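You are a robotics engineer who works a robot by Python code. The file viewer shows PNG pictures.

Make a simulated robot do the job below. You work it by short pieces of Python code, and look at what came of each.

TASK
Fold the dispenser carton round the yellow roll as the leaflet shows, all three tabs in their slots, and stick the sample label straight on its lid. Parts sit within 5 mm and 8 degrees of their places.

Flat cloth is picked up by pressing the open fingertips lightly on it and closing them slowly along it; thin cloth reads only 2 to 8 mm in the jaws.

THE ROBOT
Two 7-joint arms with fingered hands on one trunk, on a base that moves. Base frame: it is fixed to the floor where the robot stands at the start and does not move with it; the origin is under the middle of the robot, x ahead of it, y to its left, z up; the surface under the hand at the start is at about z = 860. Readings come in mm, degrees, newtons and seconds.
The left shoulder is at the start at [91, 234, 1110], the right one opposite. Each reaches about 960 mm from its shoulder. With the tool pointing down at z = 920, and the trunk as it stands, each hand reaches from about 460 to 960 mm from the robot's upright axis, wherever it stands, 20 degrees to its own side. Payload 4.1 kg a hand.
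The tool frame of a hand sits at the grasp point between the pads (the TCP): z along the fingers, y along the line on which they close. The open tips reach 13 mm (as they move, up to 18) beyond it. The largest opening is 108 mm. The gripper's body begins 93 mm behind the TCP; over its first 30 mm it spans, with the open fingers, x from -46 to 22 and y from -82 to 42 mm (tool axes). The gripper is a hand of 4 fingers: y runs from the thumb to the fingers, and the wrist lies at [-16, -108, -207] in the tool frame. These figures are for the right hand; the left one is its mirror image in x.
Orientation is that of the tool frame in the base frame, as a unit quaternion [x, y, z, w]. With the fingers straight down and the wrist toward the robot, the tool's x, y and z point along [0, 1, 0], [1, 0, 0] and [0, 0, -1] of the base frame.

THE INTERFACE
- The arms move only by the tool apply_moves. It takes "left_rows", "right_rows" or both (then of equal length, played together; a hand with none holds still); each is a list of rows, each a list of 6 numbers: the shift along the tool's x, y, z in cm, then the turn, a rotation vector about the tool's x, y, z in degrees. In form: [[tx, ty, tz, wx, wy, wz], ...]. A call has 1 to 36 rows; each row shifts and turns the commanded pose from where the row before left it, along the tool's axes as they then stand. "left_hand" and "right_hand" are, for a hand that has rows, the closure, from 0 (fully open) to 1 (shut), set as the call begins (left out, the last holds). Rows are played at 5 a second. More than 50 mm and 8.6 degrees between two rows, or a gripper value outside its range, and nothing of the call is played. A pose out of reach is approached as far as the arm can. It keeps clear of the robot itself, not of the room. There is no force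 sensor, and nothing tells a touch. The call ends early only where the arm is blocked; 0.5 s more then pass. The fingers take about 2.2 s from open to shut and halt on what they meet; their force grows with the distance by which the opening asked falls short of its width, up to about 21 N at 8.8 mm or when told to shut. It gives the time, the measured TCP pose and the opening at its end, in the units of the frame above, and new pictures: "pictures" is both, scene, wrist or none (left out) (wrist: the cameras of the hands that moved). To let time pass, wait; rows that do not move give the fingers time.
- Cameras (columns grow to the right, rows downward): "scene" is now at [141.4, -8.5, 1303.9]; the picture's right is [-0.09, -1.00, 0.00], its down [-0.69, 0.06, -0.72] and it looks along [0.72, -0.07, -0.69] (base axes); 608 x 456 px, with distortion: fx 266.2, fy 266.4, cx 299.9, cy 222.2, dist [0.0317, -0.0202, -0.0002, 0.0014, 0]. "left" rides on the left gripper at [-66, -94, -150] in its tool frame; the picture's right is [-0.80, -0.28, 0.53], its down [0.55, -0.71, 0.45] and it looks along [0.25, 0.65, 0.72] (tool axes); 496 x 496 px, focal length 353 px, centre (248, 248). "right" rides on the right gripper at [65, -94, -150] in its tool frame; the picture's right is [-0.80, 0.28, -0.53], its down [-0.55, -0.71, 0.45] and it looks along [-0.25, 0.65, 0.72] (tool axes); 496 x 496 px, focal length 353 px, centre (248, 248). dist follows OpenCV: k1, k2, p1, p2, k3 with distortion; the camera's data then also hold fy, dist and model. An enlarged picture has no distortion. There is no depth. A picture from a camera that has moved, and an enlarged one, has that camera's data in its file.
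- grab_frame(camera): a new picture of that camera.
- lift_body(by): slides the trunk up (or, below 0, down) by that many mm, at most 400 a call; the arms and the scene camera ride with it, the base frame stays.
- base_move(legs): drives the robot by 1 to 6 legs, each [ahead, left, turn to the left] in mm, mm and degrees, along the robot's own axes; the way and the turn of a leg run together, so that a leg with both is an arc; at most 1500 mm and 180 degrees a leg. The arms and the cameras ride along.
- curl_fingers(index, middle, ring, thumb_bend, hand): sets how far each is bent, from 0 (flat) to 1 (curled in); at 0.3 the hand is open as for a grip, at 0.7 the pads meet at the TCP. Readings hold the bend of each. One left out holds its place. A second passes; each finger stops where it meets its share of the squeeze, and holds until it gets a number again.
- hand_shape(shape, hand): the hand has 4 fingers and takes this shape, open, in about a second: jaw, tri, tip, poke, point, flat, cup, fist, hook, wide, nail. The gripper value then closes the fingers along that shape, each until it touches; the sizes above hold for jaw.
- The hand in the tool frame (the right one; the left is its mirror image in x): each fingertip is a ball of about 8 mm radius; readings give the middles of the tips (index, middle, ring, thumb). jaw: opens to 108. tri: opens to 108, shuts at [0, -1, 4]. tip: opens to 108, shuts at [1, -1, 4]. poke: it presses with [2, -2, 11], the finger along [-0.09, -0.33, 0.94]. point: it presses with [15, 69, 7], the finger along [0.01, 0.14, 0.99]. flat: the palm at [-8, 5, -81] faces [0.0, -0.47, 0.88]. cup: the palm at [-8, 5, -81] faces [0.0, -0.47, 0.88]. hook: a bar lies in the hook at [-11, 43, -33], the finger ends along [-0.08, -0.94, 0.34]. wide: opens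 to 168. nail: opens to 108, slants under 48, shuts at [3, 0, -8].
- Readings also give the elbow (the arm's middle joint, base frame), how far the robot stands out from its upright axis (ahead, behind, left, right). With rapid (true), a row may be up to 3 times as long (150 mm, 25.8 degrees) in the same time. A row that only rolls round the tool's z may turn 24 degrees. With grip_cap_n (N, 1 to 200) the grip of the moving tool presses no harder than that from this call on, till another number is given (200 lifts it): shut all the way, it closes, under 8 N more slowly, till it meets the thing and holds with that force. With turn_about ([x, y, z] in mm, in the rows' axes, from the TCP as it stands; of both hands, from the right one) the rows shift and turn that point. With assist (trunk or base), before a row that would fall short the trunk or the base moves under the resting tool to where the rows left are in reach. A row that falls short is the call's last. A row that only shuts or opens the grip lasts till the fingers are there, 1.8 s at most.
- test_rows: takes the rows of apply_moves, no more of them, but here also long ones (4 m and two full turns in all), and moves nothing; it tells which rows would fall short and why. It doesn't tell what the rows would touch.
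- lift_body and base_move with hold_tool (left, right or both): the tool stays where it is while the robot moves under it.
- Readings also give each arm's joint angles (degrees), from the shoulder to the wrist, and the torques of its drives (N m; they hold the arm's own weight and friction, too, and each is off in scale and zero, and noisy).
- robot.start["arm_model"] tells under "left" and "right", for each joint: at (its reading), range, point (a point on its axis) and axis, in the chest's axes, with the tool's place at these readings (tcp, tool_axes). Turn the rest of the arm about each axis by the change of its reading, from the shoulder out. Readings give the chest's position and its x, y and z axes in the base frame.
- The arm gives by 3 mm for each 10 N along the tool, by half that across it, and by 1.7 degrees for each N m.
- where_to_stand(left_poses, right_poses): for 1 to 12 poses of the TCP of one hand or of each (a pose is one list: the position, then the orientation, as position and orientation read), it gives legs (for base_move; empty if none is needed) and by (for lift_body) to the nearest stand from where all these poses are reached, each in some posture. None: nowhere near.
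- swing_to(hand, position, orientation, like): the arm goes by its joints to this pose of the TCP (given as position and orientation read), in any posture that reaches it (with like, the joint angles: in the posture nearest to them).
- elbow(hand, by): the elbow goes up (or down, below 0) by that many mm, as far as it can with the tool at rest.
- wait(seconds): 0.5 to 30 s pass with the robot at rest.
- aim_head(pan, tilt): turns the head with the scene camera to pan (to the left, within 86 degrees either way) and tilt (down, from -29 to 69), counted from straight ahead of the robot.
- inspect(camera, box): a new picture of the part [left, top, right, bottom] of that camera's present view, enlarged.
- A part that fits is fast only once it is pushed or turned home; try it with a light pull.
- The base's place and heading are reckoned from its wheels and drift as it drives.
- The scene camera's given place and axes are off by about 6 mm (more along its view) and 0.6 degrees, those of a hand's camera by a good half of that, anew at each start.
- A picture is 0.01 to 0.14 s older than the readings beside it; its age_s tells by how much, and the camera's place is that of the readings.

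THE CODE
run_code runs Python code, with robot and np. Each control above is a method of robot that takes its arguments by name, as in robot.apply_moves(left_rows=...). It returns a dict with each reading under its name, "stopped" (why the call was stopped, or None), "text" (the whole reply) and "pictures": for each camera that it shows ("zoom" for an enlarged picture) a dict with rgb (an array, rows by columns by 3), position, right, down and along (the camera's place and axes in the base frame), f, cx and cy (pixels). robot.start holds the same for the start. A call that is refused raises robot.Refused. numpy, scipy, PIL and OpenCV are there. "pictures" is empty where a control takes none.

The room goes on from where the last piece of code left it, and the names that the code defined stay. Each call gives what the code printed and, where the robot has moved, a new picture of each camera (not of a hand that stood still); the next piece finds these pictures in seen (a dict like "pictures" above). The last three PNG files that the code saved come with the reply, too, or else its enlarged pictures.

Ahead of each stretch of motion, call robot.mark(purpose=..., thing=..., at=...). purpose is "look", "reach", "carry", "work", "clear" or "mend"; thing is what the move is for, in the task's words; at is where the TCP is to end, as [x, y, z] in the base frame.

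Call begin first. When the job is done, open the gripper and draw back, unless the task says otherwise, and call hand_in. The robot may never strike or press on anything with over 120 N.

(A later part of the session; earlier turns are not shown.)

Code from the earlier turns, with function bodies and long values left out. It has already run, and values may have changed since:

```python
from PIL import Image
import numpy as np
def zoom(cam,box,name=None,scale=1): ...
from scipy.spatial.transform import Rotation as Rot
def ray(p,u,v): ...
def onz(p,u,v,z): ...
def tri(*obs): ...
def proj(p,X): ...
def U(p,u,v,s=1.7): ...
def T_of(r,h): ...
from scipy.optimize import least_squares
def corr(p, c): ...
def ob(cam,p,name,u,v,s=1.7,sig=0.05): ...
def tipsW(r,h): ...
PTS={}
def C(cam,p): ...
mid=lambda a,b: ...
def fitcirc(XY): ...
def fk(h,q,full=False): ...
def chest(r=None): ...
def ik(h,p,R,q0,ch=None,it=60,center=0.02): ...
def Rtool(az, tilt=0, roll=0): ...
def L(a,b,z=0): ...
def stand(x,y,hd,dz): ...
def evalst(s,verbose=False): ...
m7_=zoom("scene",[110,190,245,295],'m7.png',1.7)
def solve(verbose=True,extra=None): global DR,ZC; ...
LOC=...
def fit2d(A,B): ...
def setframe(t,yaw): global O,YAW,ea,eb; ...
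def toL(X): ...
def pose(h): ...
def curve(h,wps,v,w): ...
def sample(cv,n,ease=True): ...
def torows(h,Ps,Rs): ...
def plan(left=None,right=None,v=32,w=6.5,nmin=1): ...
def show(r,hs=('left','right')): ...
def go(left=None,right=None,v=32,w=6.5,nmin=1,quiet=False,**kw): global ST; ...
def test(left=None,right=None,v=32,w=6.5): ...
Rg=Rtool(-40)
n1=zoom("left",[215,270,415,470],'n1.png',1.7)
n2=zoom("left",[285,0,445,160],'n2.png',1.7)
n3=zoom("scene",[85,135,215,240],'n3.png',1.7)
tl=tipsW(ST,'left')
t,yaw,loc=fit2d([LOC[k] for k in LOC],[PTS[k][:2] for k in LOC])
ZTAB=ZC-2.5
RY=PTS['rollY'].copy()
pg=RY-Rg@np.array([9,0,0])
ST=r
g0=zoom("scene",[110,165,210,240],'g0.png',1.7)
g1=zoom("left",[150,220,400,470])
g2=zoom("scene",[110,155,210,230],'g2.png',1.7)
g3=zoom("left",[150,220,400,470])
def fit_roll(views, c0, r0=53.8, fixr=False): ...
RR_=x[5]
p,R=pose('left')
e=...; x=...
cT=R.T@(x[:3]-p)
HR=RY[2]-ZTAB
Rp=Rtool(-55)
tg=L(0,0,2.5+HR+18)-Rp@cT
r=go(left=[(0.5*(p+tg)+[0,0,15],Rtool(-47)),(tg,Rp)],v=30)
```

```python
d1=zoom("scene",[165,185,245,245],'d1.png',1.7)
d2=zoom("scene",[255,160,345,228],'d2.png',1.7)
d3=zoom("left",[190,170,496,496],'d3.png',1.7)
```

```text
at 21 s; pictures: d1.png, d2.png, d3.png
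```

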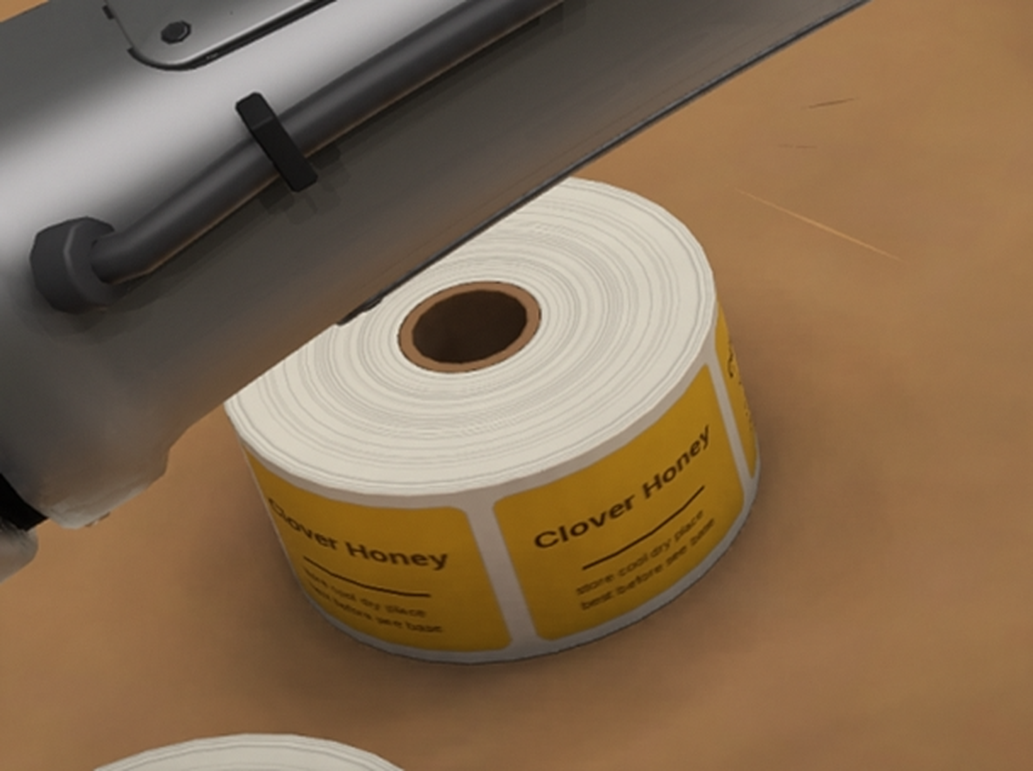

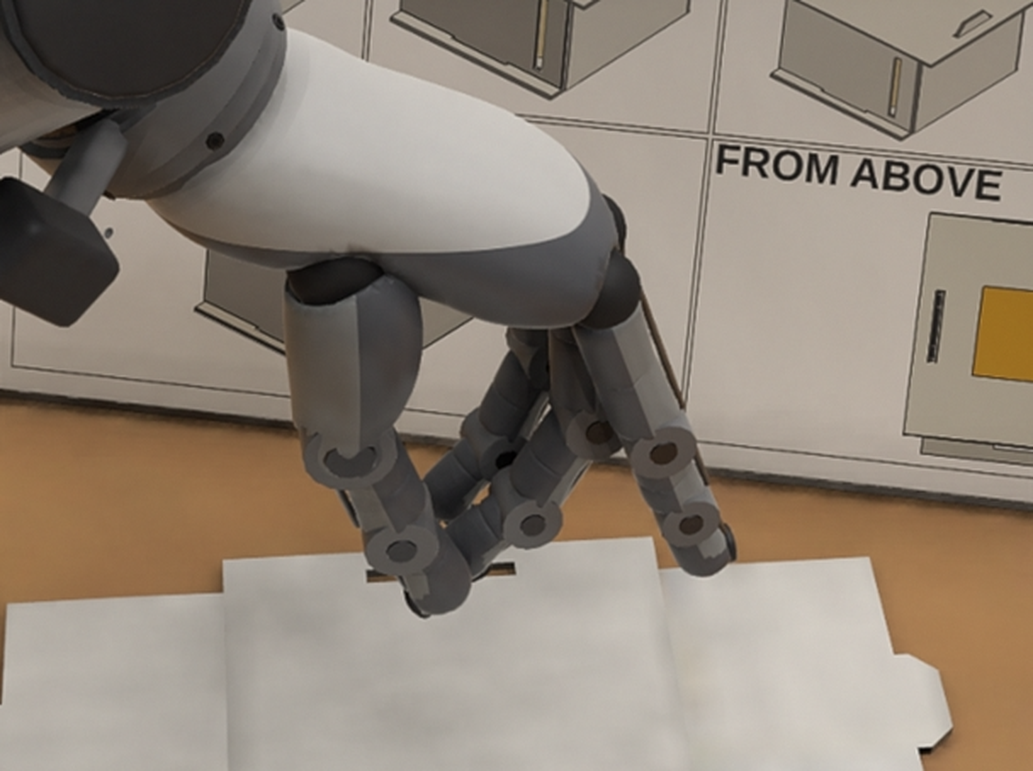

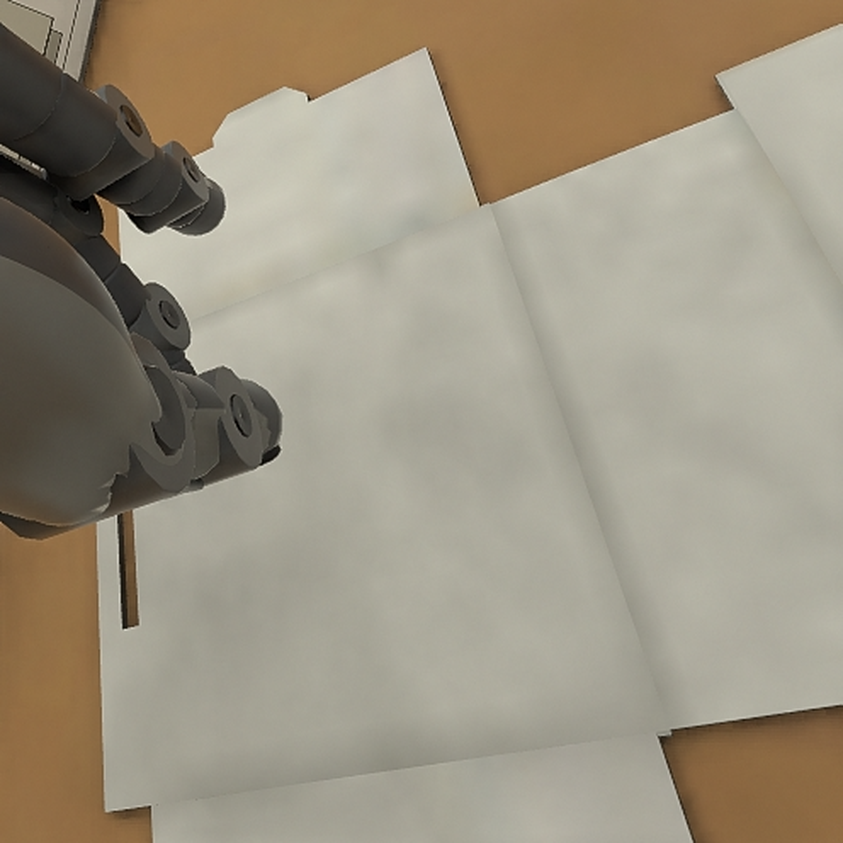

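```python
for k,v in [('c_wallR_b',(427,48)),('c_lid_r0',(716,74)),('c_base_fl',(105,811)),('c_wallR_in_b',(480,206))]: ob('left',d3,k,*v,sig=.08)
sd=solve()
t,yaw,loc=fit2d([LOC[k] for k in LOC],[PTS[k][:2] for k in LOC]);setframe(t,yaw);ZTAB=ZC-2.5
print(t,yaw,ZTAB,PTS['rollY'])
ZR=915.0
RY2=onz(*U(C('scene',d1),470,326.5),ZR);print(RY2, 'old by the same camera',onz(*U(C('scene',m7_),362.5,153),ZR))
robot.mark(purpose="mend",thing="yellow roll",at=[float(x) for x in RY2])
ST=robot.hand_shape(shape='tri',hand='left');show(ST,['left'])
Rg=Rtool(-50)
tg=RY2+[0,0,28]-Rg@np.array([2,-35,0])
p,R=pose('left')
r=go(left=[(p*.65+tg*.35+[0,0,22],Rtool(-53)),(p*.2+tg*.8+[0,0,14],Rg),(tg,Rg)],left_hand=0.5)
```

```text
scene [-11.89   2.76  -9.63  -0.37  -0.11  -0.49] +- [1.2  0.84 0.66 0.07 0.1  0.05]
left [-1.38 -2.94  5.69 -0.04  0.17 -0.02] +- [0.7  0.59 0.8  0.07 0.09 0.07]
right [ 1.83  1.49  1.05 -0.16  0.15  0.06] +- [0.86 0.77 0.89 0.1  0.11 0.07]
carton top 864.0934004573332 +- 0.6505605264199432 drift [ 2.14 -7.61 -0.25] cost 58.54110931198242 381
big 76 left [ 686.92  279.87 1160.97] [ 1.49 -1.62]
big 131 left L_bl [2.2  0.37]
big 138 left c_base_fl [-0.03  2.34]
big 162 left c_wallR_f [-1.01 -1.87]
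[660.7  -63.79] 22.357663049082262 861.5934004573332 [539.99 314.21 913.7 ]
[582.36 194.12 915.  ] old by the same camera [539.08 313.38 915.  ]
t 22.0 stopped: None
left [653.5 -66.7 927.4] L [-7.77  0.05 65.81] open 106.2 tri q [63.6, 25.9, -50.5, 82.5, 77.1, -67.1, -19.2] elbow [280.5, 152.3, 1091.1]
   tips L [[-2.9, -59.7, 60.8], [13.6, -55.1, 60.7], [17.2, 14.3, 122.9], [-14.2, 59.3, 62.8]] tool [[-8.5, 59.3, 5.1], [8.6, 58.5, 5.2], [27.4, -8.3, -57.2], [6.9, -59.2, 2.9]]
t 24.3 stopped: None
left [603.5 167.3 945.1] L [ 35.   235.48  83.51] open 54.2 tri q [59.1, 43.9, -40.9, 77.4, 90.4, -73.0, -37.9] elbow [199.8, 247.3, 1113.8]
   tips L [[36.5, 199.5, 79.6], [54.1, 204.8, 80.5], [58.2, 251.6, 143.4], [27.2, 269.8, 80.1]] tool [[-9.4, 34.7, 4.0], [9.0, 35.0, 3.1], [26.9, -8.2, -60.0], [2.9, -35.1, 3.3]]
   err left [0.17 1.28 2.1 ] [-0.22 -0.08 -0.12] rows 9
at 24 s; pictures: scene, left
```

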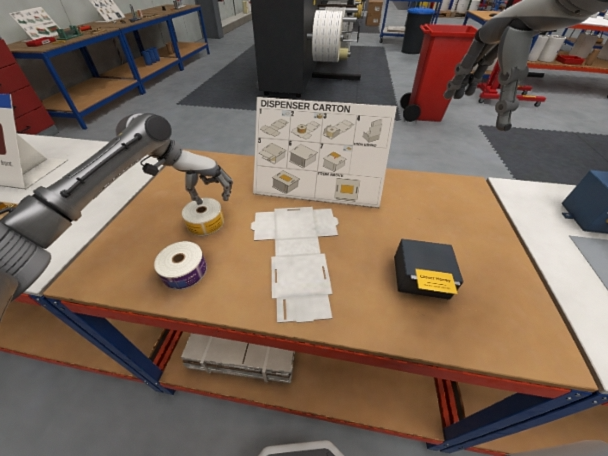

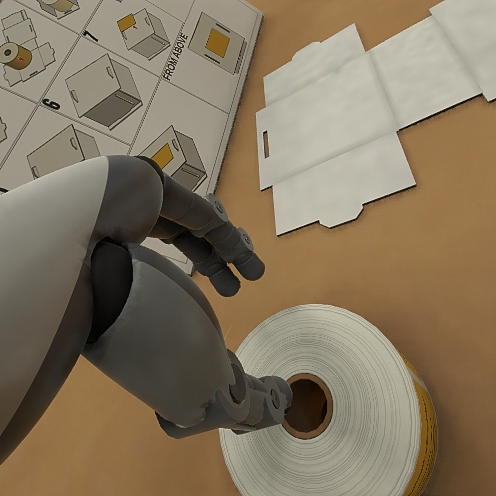

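```python
e1_=zoom("left",[215,300,415,496],'e1.png',1.7)
e2_=zoom("scene",[165,160,255,228],'e2.png',1.7)
e3_=zoom("left",[245,15,470,240],'e3.png',1.7)
tl=tipsW(ST,'left')
def px(cam,z,X,s=1.7): return (proj(C(cam,z),X)+.5)*s-.5
print(px('left',e1_,[RY2,tl[3]]),px('scene',e2_,np.r_[[RY2],tl]))
```

```text
[[374.23 454.47]
 [258.36 437.72]] [[418.45 563.13]
 [678.07 442.56]
 [664.78 397.32]
 [419.07 190.91]
 [386.37 478.83]]
at 24 s; pictures: e1.png, e2.png, e3.png
```

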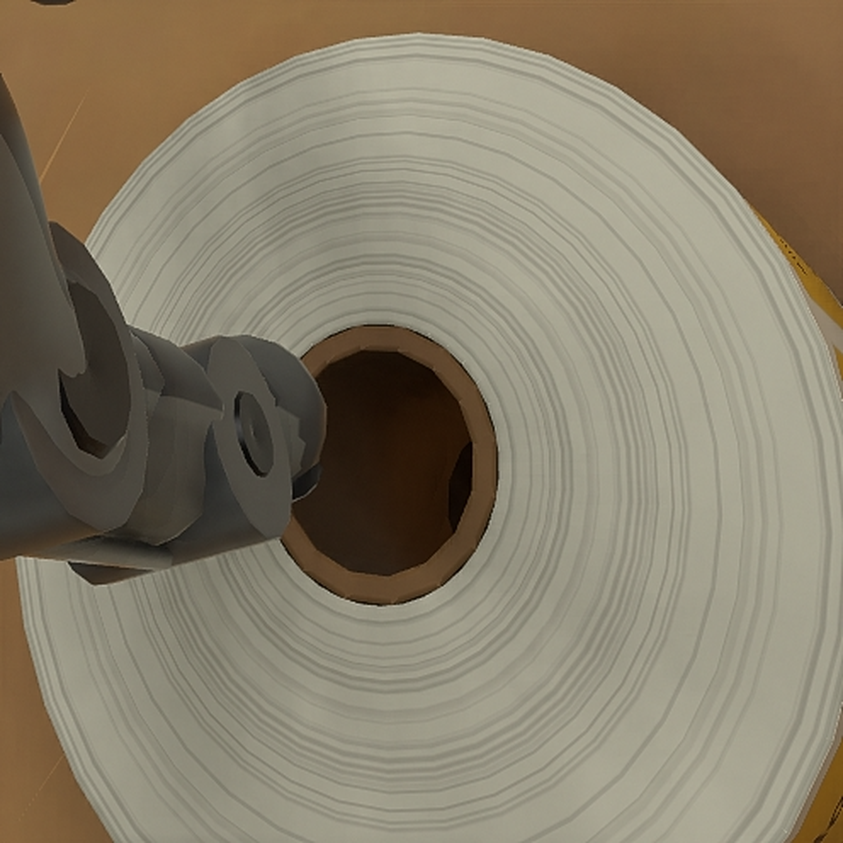

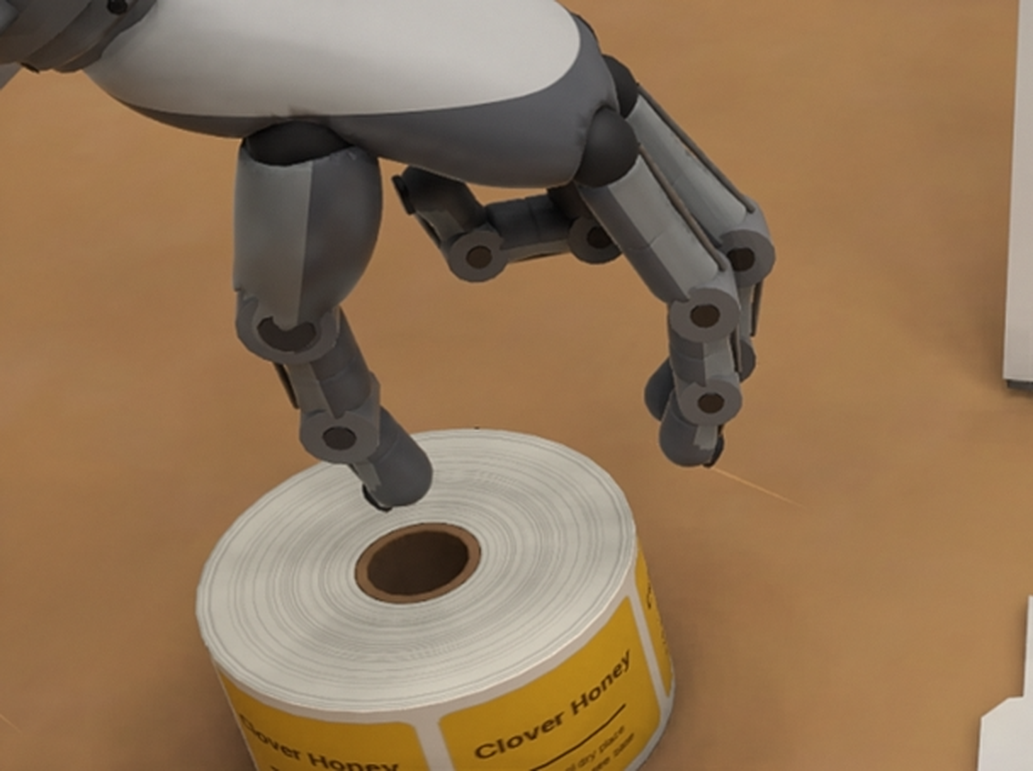

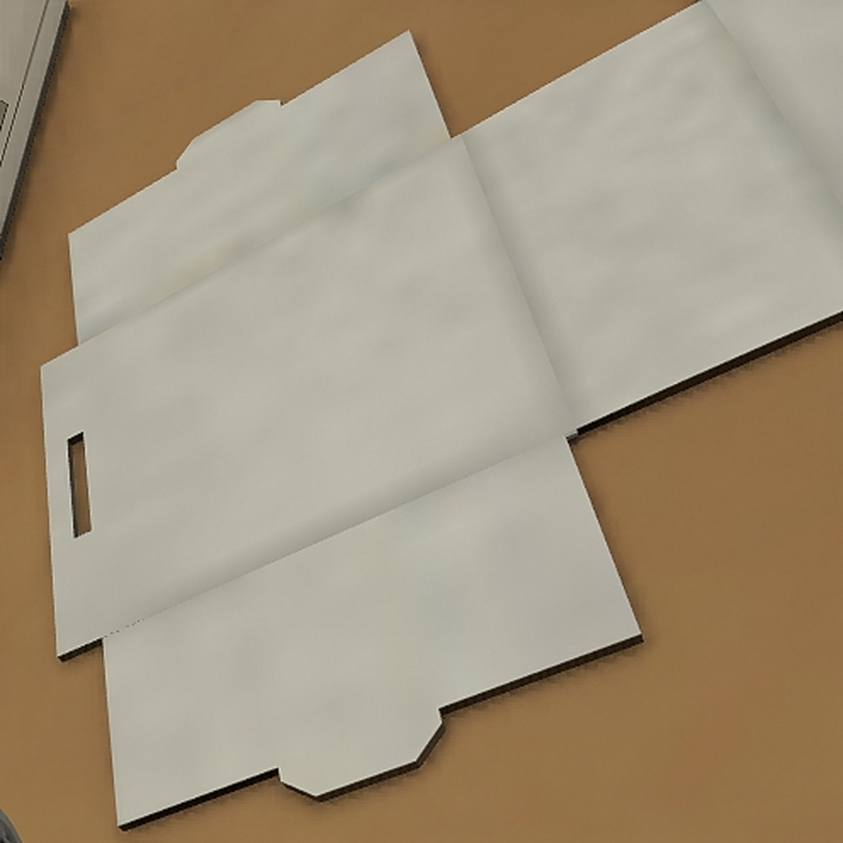

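```python
for k,v in [('c_wallR_b',(409,31)),('c_wallR_f',(68,235)),('c_base_fr',(41,366)),('c_base_fl',(57,655)),('c_wallL_f',(118,824)),('c_wallL_b',(642,634))]: ob('left',e3_,k,*v,sig=.08)
ob('left',e1_,'rollY2',379,463,sig=.1);ob('scene',e2_,'rollY2',418,562.5)
sd=solve();print(PTS['rollY2'])
p,R=pose('left')
th_l=onz(*U(C('left',e1_),257,417),tl[3][2]);co_l=onz(*U(C('left',e1_),379,463),PTS['rollY2'][2])
th_s=onz(*U(C('scene',e2_),402,475),tl[3][2]);co_s=onz(*U(C('scene',e2_),418,562.5),PTS['rollY2'][2])
print(R.T@(co_l-th_l),R.T@(co_s-th_s),R.T@(PTS['rollY2']-tl[3]))
d=R.T@(co_l-th_l)
p1=p+R@np.array([d[0],d[1],d[2]-8]);p2=p+R@np.array([d[0],d[1]+1.5,d[2]+10])
r=go(left=[(p1,R),(p2,R,7)],v=12)
e4_=zoom("scene",[165,165,255,233],'e4.png',1.7)
```

```text
scene [-11.38   2.61  -9.89  -0.4   -0.18  -0.48] +- [1.19 0.83 0.65 0.07 0.1  0.05]
left [-1.2  -2.74  5.22 -0.07  0.09 -0.01] +- [0.67 0.57 0.77 0.07 0.09 0.07]
right [ 2.18  1.59  1.42 -0.13  0.07  0.05] +- [0.86 0.76 0.87 0.1  0.11 0.07]
carton top 863.800075937299 +- 0.6334740720554046 drift [ 2.37 -7.73 -0.25] cost 74.25829607535323 397
big 131 left L_bl [2.15 0.35]
big 138 left c_base_fl [0.05 2.58]
big 158 left c_wallL_f [-2.82  0.05]
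big 160 left c_base_fl [-2.34 -0.96]
big 161 left c_base_fr [-2.42 -1.92]
big 162 left c_wallR_f [-1.97 -2.58]
big 171 left c_base_fr [1.87 1.  ]
big 174 left c_wallL_b [1.56 1.7 ]
[581.73 195.25 914.62]
[-1.28 -2.13 27.04] [-1.2  -3.07 27.04] [-1.65 -0.43 27.05]
t 26.0 stopped: None
left [602.3 164.3 925.2] L [ 32.75 233.16  63.61] open 56.8 tri q [58.6, 42.3, -42.5, 75.7, 88.0, -72.3, -38.4] elbow [204.4, 239.4, 1108.7]
   tips L [[34.4, 197.4, 58.5], [52.1, 202.7, 59.5], [56.0, 247.3, 124.0], [24.6, 270.9, 62.2]] tool [[-9.4, 34.7, 4.0], [9.0, 35.0, 3.1], [26.9, -8.2, -60.0], [3.8, -38.4, 2.6]]
   err left [ 0.14 -2.52 17.14] [1.86 0.92 0.36] rows 6
at 26 s; pictures: scene, left, e4.png
```

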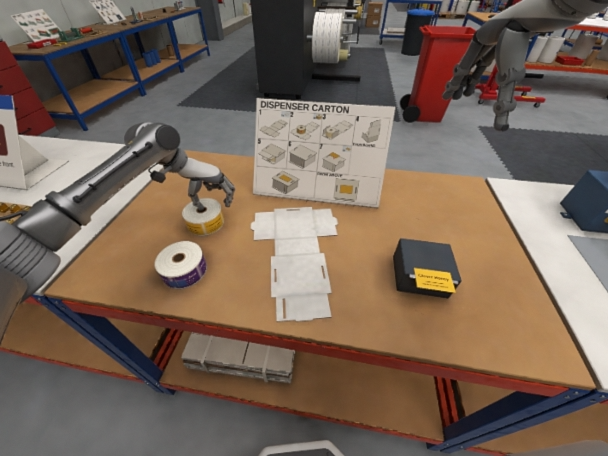

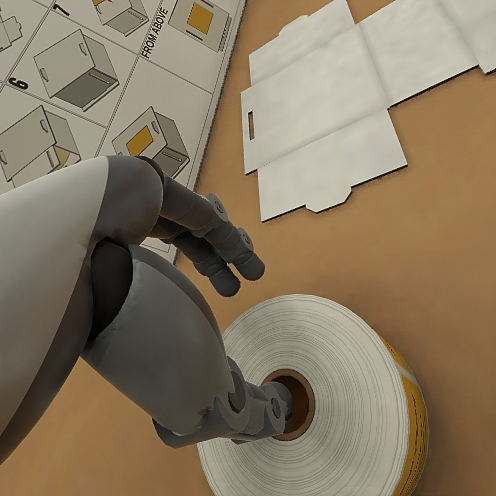

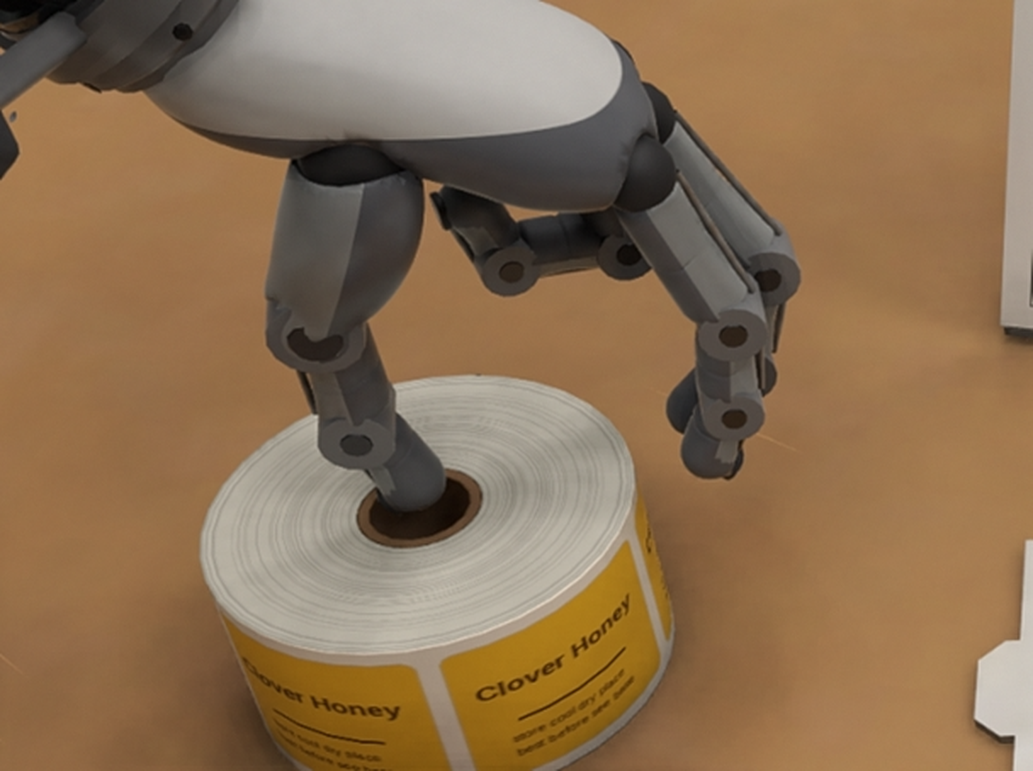

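```python
robot.mark(purpose="mend",thing="yellow roll",at=[float(x) for x in RY2])
r=robot.apply_moves(left_rows=[[0,0,-1.2,0,0,0],[0,-.8,-1.4,0,0,0],[0,-1.2,-.8,0,0,0],[0,-.8,-.2,0,0,0]]);ST=r;show(r,['left'])
ST=robot.hand_shape(shape='wide',hand='left');show(ST,['left']);print(ST['left_bend'],ST['left_joint torques'])
z=zoom("scene",[165,165,255,233],'e5.png',1.7)
print(px('scene',z,PTS['rollY2']))
```

```text
t 27.3 stopped: None
left [584.3 187.6 944.3] L [ 24.96 261.55  82.71] open 53.7 tri q [57.2, 46.9, -40.3, 79.2, 91.9, -73.1, -39.2] elbow [179.1, 260.7, 1115.4]
   tips L [[26.6, 225.6, 78.9], [44.2, 231.0, 79.8], [48.0, 277.8, 142.7], [17.7, 295.6, 79.7]] tool [[-9.4, 34.7, 4.0], [9.0, 35.0, 3.1], [26.9, -8.2, -60.0], [3.5, -34.6, 2.9]]
t 28.2 stopped: None
left [584.  186.8 943.8] L [ 24.38 260.93  82.21] open 155.8 wide q [57.3, 46.8, -40.3, 79.2, 91.9, -73.1, -39.2] elbow [177.9, 256.4, 1118.5]
   tips L [[43.8, 174.8, 99.1], [59.2, 182.2, 96.5], [77.8, 187.7, 101.1], [6.9, 348.3, 96.9]] tool [[-7.6, 88.0, -16.6], [9.3, 85.6, -14.0], [28.7, 86.0, -18.6], [9.8, -88.5, -15.0]]
[0.15, 0.17, 0.15, 0.0] [25.01, 8.13, 10.91, 3.85, -0.47, 0.66, 0.13]
[[418.13 510.69]]
at 28 s; pictures: scene, left, e5.png
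```

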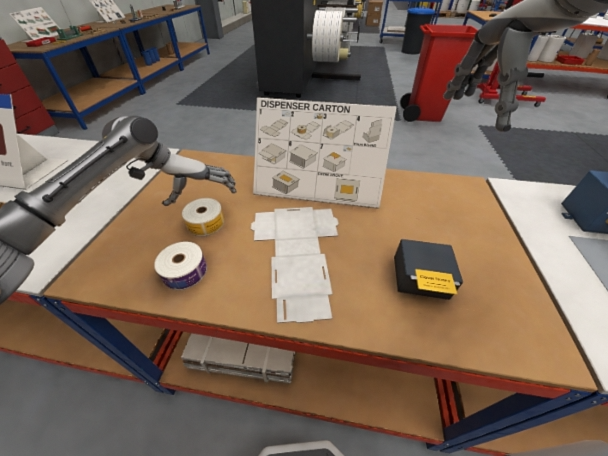

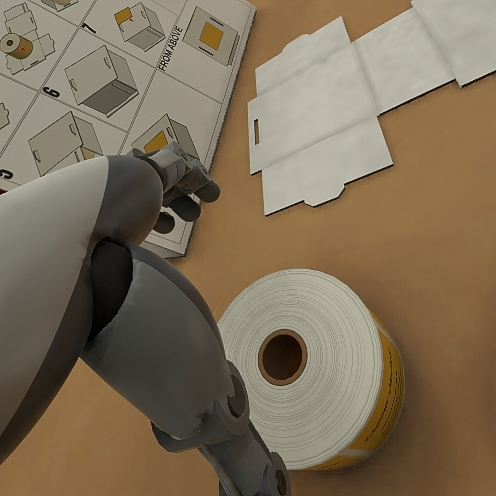

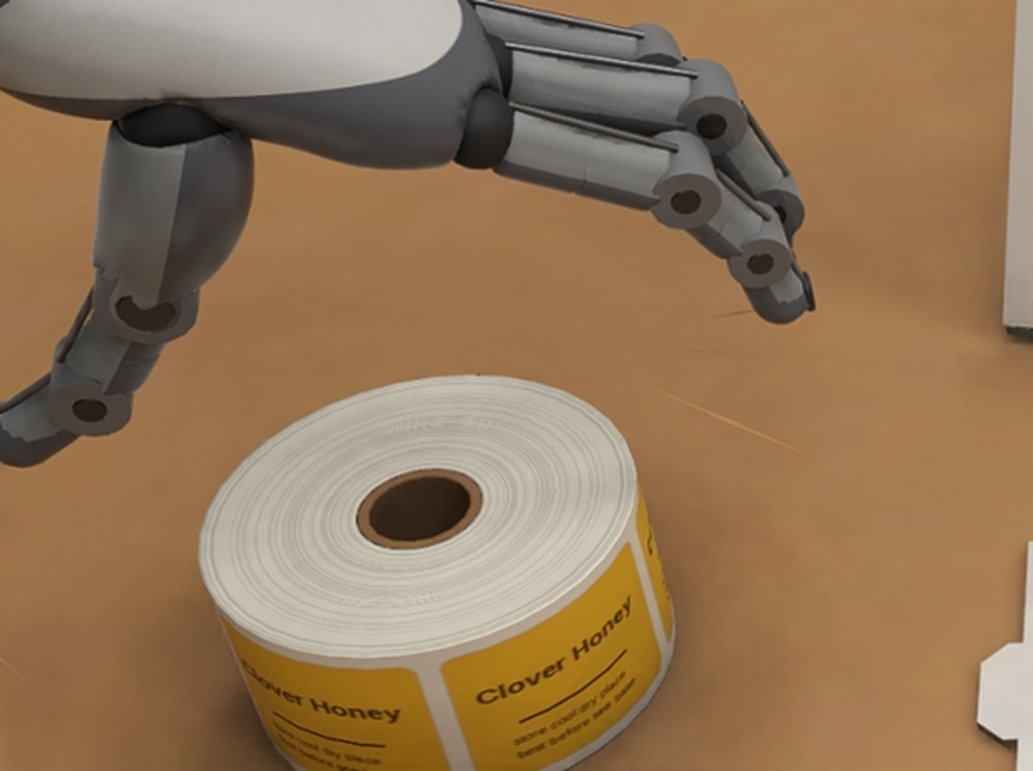

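```python
def onplane_tool(cam,z,uv,p,R,x,s=1.7):
    o,d=ray(*U(C(cam,z),*uv,s));o=R.T@(o-p);d=R.T@d;return o+d*(x-o[0])/d[0]
def rep(nm,z,p,R,J):
    print(nm)
    for k,(xs,uvs) in J.items():
        X=[onplane_tool('scene',z,uv,p,R,x) for uv,x in zip(uvs,xs)]
        sg=-1 if k=='thumb' else 1
        print('  ',k,[np.round(x[1:],1).tolist() for x in X],'flare',[round(float(sg*np.degrees(np.arctan2(b[1]-a[1],b[2]-a[2])))) for a,b in zip(X,X[1:])])
p,R=pose('left')
rep('wide open',z,p,R,{'index':([-18.6,-17.2,-8],[(685,201),(760,263),(778,296)]),'middle':([0.5,1.5],[(711,124),(780,208)]),'thumb':([-11,-3.5,9.8],[(147,312),(90,409),(22,435)])})
rep('138',n3,np.array([532.5,307.9,977.2]),Rtool(-40),{'index':([-18.6,-17.2,-8.8],[(654,298),(705,346),(723,369)]),'middle':([0.5,1.5],[(676,246),(720,307)]),'thumb':([-11,-4,8.8],[(288,372),(254,447),(266,482)])})
rep('grip0',g0,np.array([535.8,309.1,904.1]),Rtool(-40),{'index':([-18.6,-17.2,-8.8],[(647,380),(707,438),(745,455)]),'middle':([0.5,1.5],[(702,300),(735,385)]),'thumb':([-11,-4,8.6],[(270,440),(253,534),(243,572)])})
rep('grip1',g2,np.array([541.3,301.9,935.7]),Rtool(-40),{'index':([-18.6,-17.2,-8.8],[(631,383),(692,449),(733,468)]),'middle':([0.5,1.5],[(694,301),(728,391)]),'thumb':([-11,-4,8],[(221,438),(231,539),(247,582)])})
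rep('tri54',e2_,np.array([603.5,167.3,945.1]),Rtool(-50),{'index':([-18.6,-17.2,-9],[(704,315),(710,402),(689,438)]),'thumb':([-13,-8,3],[(287,333),(339,437),(402,475)])})
```

```text
wide open
   index [[73.0, -59.8], [87.0, -36.6], [90.3, -19.0]] flare [31, 11]
   middle [[84.3, -66.6], [96.2, -37.9]] flare [23]
   thumb [[-48.7, -57.3], [-69.4, -29.4], [-87.8, -17.0]] flare [37, 56]
138
   index [[65.3, -50.1], [75.4, -24.7], [78.8, -7.7]] flare [22, 11]
   middle [[79.4, -56.3], [86.2, -26.9]] flare [13]
   thumb [[-48.1, -57.4], [-69.4, -30.0], [-73.9, -7.6]] flare [38, 11]
grip0
   index [[47.3, -38.6], [55.8, -12.6], [63.7, 3.7]] flare [18, 26]
   middle [[68.7, -44.5], [68.6, -13.0]] flare [0]
   thumb [[-41.5, -52.4], [-56.8, -21.1], [-65.3, -1.2]] flare [26, 23]
grip1
   index [[44.5, -39.9], [52.4, -13.1], [60.7, 3.2]] flare [16, 27]
   middle [[67.5, -45.8], [67.4, -14.4]] flare [0]
   thumb [[-47.9, -55.7], [-58.0, -21.9], [-61.3, 0.6]] flare [17, 8]
tri54
   index [[46.8, -38.8], [43.6, -12.0], [37.0, 3.7]] flare [-7, -23]
   thumb [[-45.0, -55.6], [-42.2, -20.2], [-31.9, 3.4]] flare [-5, -23]
at 28 s; pictures: none, as the robot has not moved
```

```python
RY2=PTS['rollY2'].copy()
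Rg=Rtool(-50,-4)
cT=np.array([9,15,-14.2])
pg=RY2-Rg@cT
r=go(left=[(pg+[0,0,20],Rg),(pg,Rg)],v=14,left_hand=0.08)
r=robot.apply_moves(left_rows=[[0]*6],left_hand=1.0);ST=r;show(r,['left'])
r=robot.wait(seconds=1.0);ST=r;show(r,['left']);print(r['left_joint torques'])
g4=zoom("scene",[160,165,260,240],'g4.png',1.7)
g5=zoom("left",[150,190,420,460])
```

```text
t 29.9 stopped: None
left [564.5 201.5 901.1] L [ 11.94 281.94  39.51] open 154.8 wide q [54.6, 47.2, -42.5, 79.7, 88.8, -72.7, -40.0] elbow [171.0, 259.4, 1100.0]
   tips L [[29.6, 197.1, 45.7], [47.0, 203.0, 44.6], [63.9, 206.5, 50.9], [-3.6, 365.2, 58.3]] tool [[-8.7, 85.5, -12.5], [9.6, 85.2, -11.3], [26.8, 86.5, -17.7], [10.3, -85.2, -12.6]]
   err left [-0.08 -0.19 -0.4 ] [ 0.27 -0.01 -0.09] rows 5
t 35.4 stopped: None
left [564.6 200.4 900.8] L [ 11.61 280.88  39.21] open 134.7 wide q [54.5, 47.2, -42.5, 79.9, 88.7, -72.7, -39.9] elbow [170.5, 260.8, 1106.4]
   tips L [[25.2, 207.6, 37.9], [43.7, 213.2, 38.0], [58.0, 222.3, 37.8], [-0.4, 347.1, 46.1]] tool [[-9.2, 73.9, -4.1], [10.2, 74.1, -4.2], [26.5, 69.8, -3.6], [8.5, -67.1, -2.0]]
t 36.6 stopped: None
left [564.6 200.4 900.8] L [ 11.61 280.88  39.21] open 135.8 wide q [54.5, 47.2, -42.5, 79.9, 88.7, -72.7, -39.9] elbow [170.5, 260.8, 1106.4]
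   tips L [[25.2, 207.6, 37.9], [43.7, 213.2, 38.0], [58.0, 222.3, 37.8], [-0.5, 345.6, 45.0]] tool [[-9.2, 73.9, -4.1], [10.2, 74.1, -4.2], [26.5, 69.8, -3.6], [8.0, -65.6, -1.0]]
[24.34, 8.45, 10.89, 3.99, -0.53, 0.49, 0.07]
at 38 s; pictures: scene, left, g4.png
```

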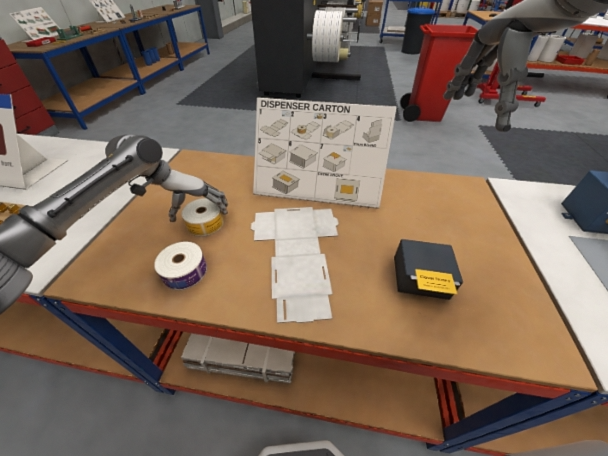

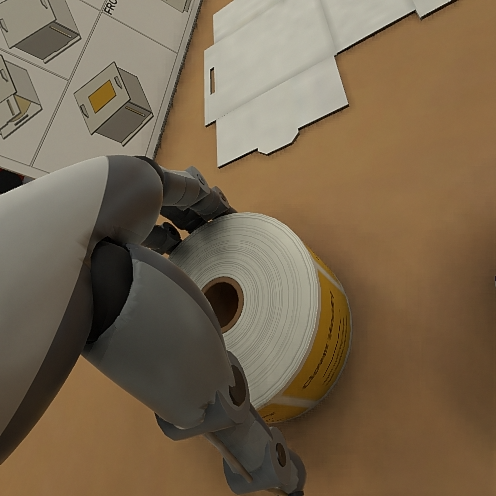

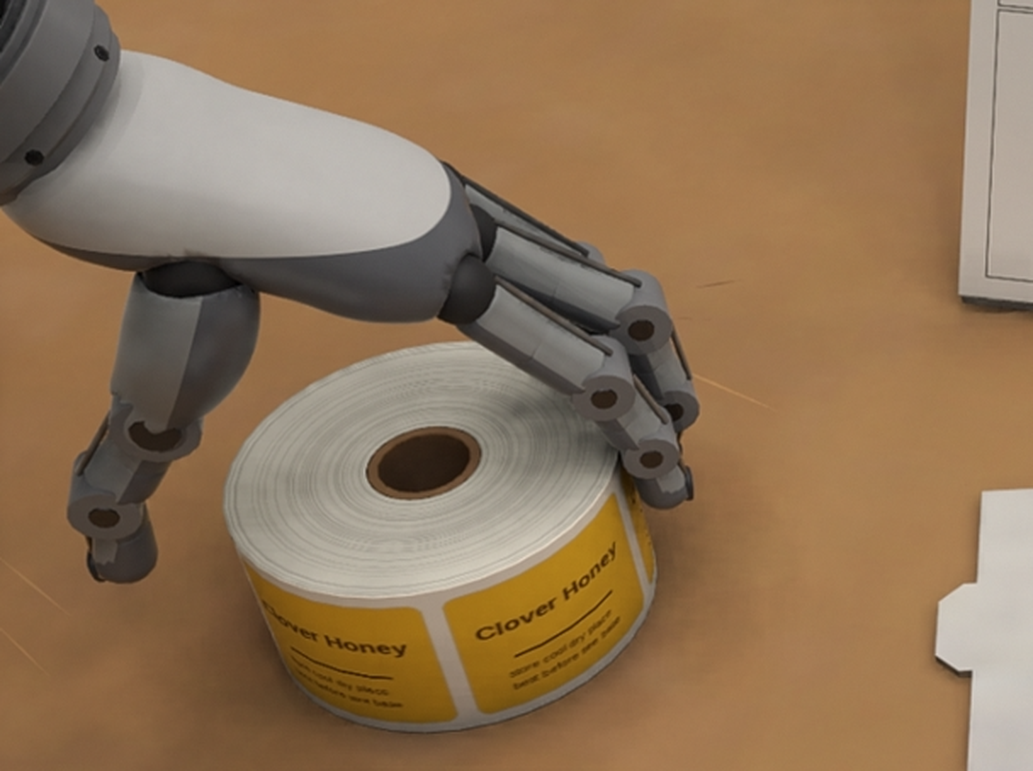

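```python
r=robot.curl_fingers(thumb_bend=0.7,hand='left');ST=r;show(r,['left']);print(r['left_bend'])
g4=zoom("scene",[160,165,260,240],'g4.png',1.7)
```

```text
t 41.5 stopped: None
left [562.6 203.3 902.3] L [ 10.87 284.33  40.71] open 104.5 fingers q [54.8, 47.2, -42.7, 79.8, 88.5, -73.1, -39.6] elbow [166.6, 260.5, 1106.4]
   tips L [[25.5, 207.7, 40.4], [43.7, 211.4, 38.8], [60.5, 221.0, 40.8], [2.8, 325.6, 38.0]] tool [[-9.3, 77.2, -6.1], [9.2, 79.3, -4.7], [28.1, 75.1, -6.3], [4.8, -41.4, 6.2]]
[0.22, 0.21, 0.22, 0.14]
at 41 s; pictures: scene, left, g4.png
```

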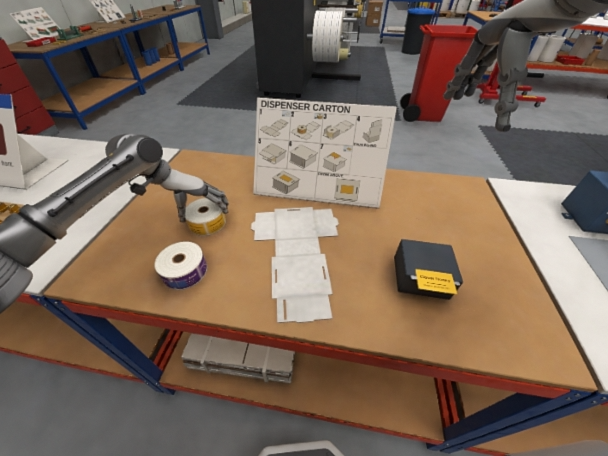

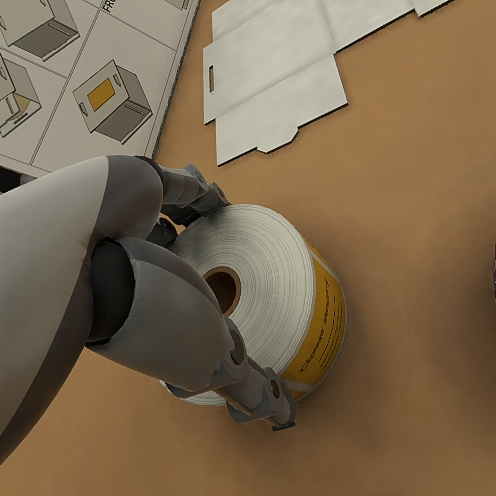

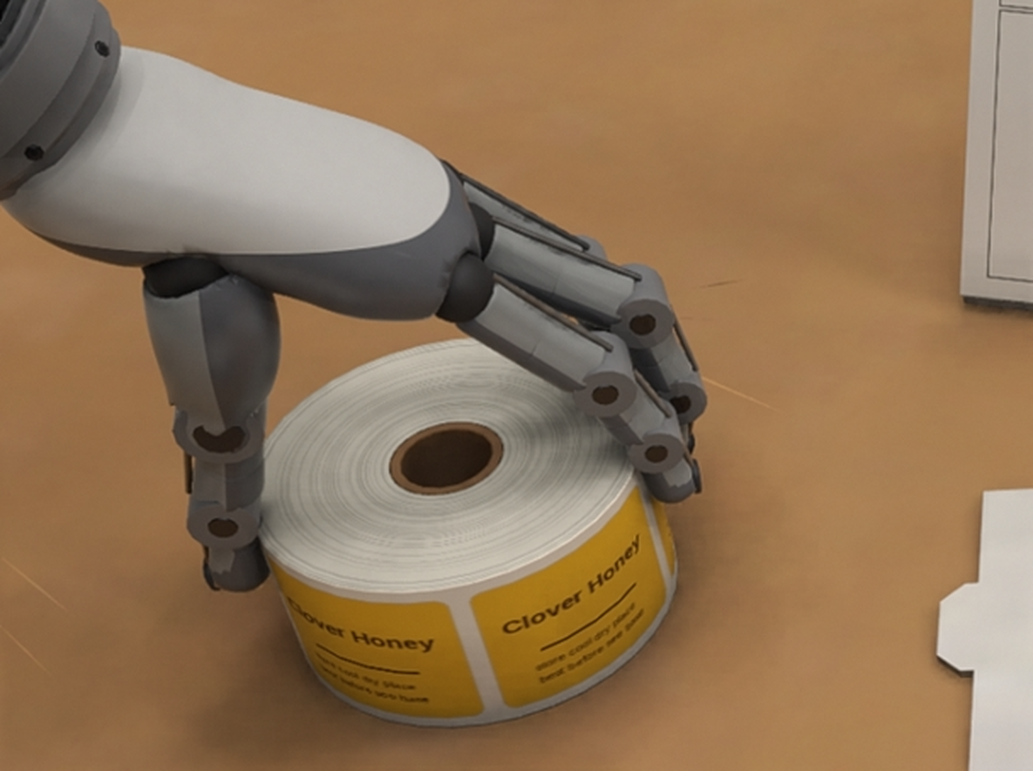

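```python
robot.mark(purpose="carry",thing="yellow roll",at=[float(x) for x in L(0,0,45)])
g5=zoom("left",[150,190,420,460])
p,R=pose('left')
r=go(left=[(p+[0,0,16],R)],v=5);print(r['left_joint torques'])
g6=zoom("left",[150,190,420,460])
g7=zoom("scene",[160,165,260,240],'g7.png',1.7)
Image.fromarray(np.hstack([g5['rgb'],g6['rgb']])).save('g56.png')
```

```text
t 42.8 stopped: None
left [564.8 201.5 915.8] L [ 12.22 281.83  54.21] open 104.4 fingers q [55.5, 47.8, -42.0, 80.8, 89.2, -74.0, -38.7] elbow [170.6, 264.0, 1108.1]
   tips L [[28.4, 202.5, 54.9], [46.7, 207.5, 53.8], [62.8, 216.7, 55.4], [4.6, 319.6, 51.6]] tool [[-8.7, 80.2, -6.7], [10.3, 81.1, -5.7], [28.4, 77.1, -7.0], [4.2, -38.0, 5.5]]
   err left [ 2.2 -1.8 -2.5] [-0.39 -0.26  0.  ] rows 5
[26.81, 8.88, 12.76, 5.26, -0.39, 0.83, 0.14]
at 43 s; pictures: scene, left, g7.png, g56.png
```

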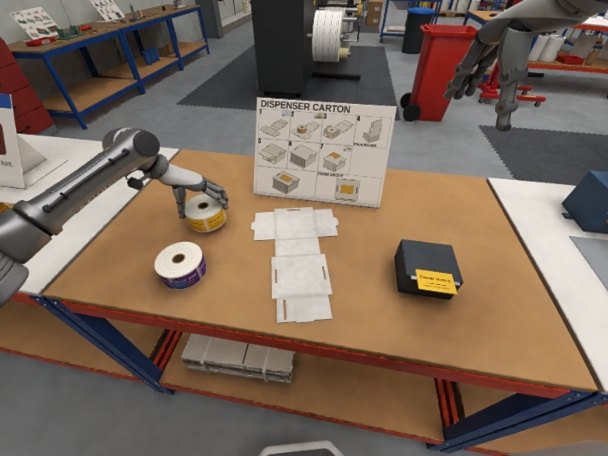

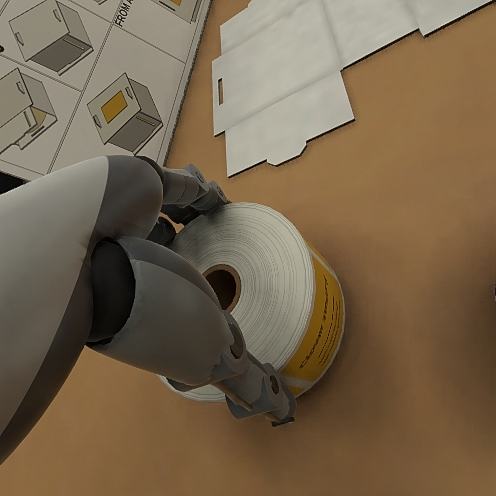

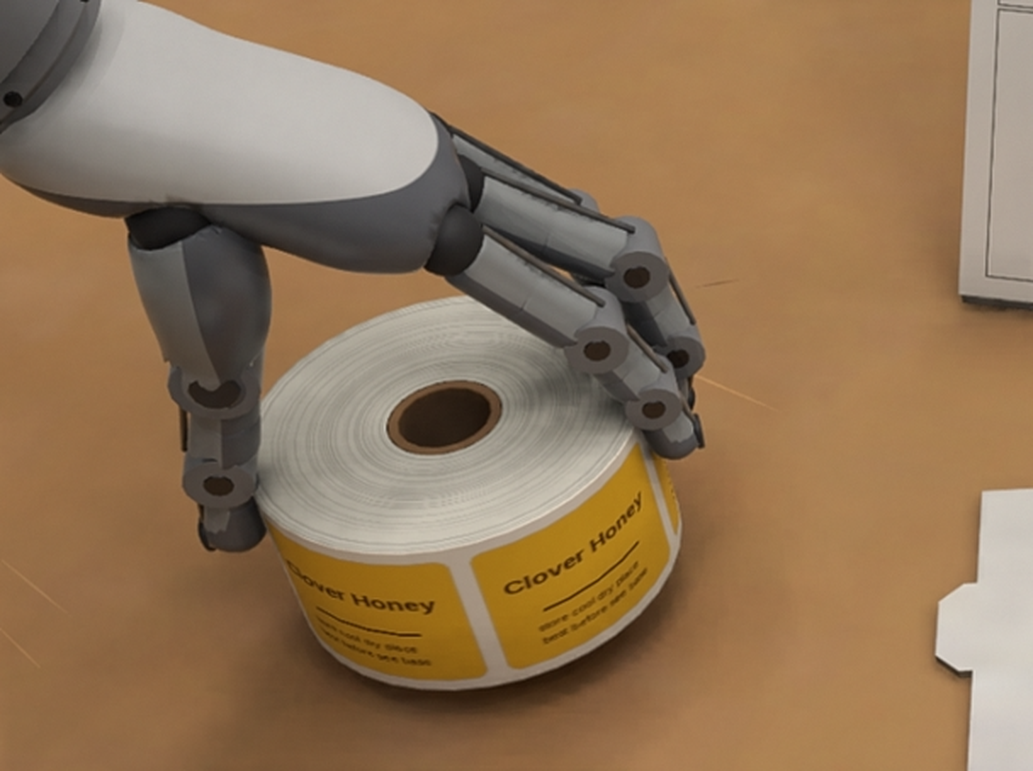

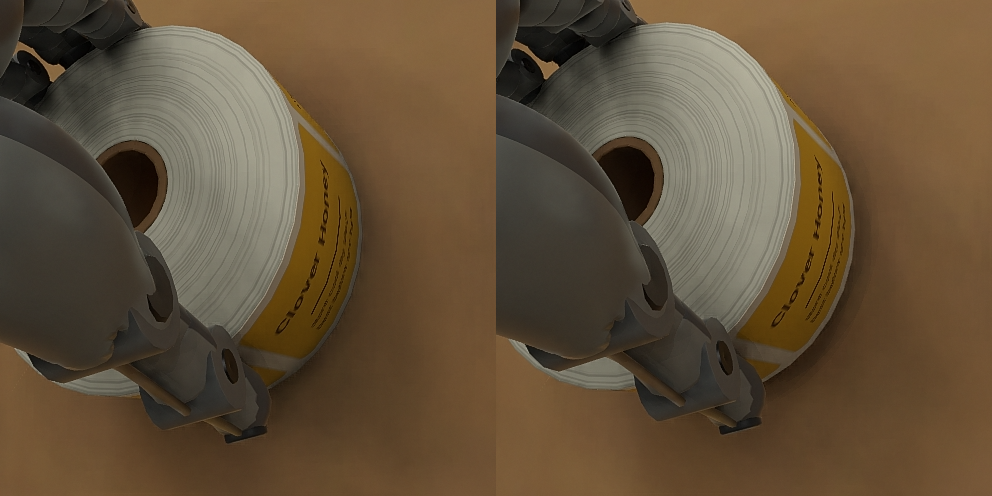

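```python
p,R=pose('left')
x,e=fit_roll([(C('left',g6),[(165,23),(220,34),(270,72),(296,120),(303,180),(292,255),(265,320),(60,105),(60,380),(110,390)],[(167,178),(130,137),(150,218),(105,148)],1),
  (C('scene',g7),[(262,405),(330,338),(440,298),(262,505),(320,543),(400,553),(500,538),(580,495),(630,437)],[(387,425),(502,408),(460,380),(430,454)],1.7)],p+R@cT,RR_,True)
cT=R.T@(x[:3]-p);print(x,e,'in tool',cT)
t,yaw,loc=fit2d([LOC[k] for k in LOC],[PTS[k][:2] for k in LOC]);setframe(t,yaw);ZTAB=ZC-2.5;HR=RY2[2]-ZTAB;print(t,yaw,ZTAB,HR)
Rp=Rot.from_euler('z',-8,degrees=True).as_matrix()@R
tg=L(0,0,2.5+HR+11)-Rp@cT
r=go(left=[(p*.8+tg*.2+[0,0,5],Rot.from_euler('z',-1.6,degrees=True).as_matrix()@R,18),(tg,Rp)],v=24)
g8=zoom("left",[150,150,496,496],'g8.png',1.7)
g9=zoom("scene",[240,170,350,253],'g9.png',1.7)
```

```text
[585.27 189.43 928.38   0.01  -0.04  53.47  15.55] 2.223906171257551 in tool [  7.91  21.4  -14.22]
[660.44 -63.32] 22.408284294573114 861.300075937299 53.31851613783681
t 45.9 stopped: None
left [642.4 -48.1 919. ] L [-10.88  20.95  57.7 ] open 104.4 fingers q [64.5, 26.8, -52.3, 81.6, 78.6, -70.0, -22.7] elbow [278.9, 157.2, 1100.9]
   tips L [[-5.6, -59.8, 58.4], [13.2, -57.4, 57.5], [30.4, -50.4, 59.1], [-13.3, 59.4, 55.0]] tool [[-8.7, 80.2, -6.7], [10.3, 81.1, -5.7], [28.4, 77.1, -7.0], [4.2, -38.0, 5.5]]
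   err left [0.54 0.43 3.46] [ 0.1  -0.28  0.26] rows 13
at 46 s; pictures: scene, left, g8.png, g9.png
```

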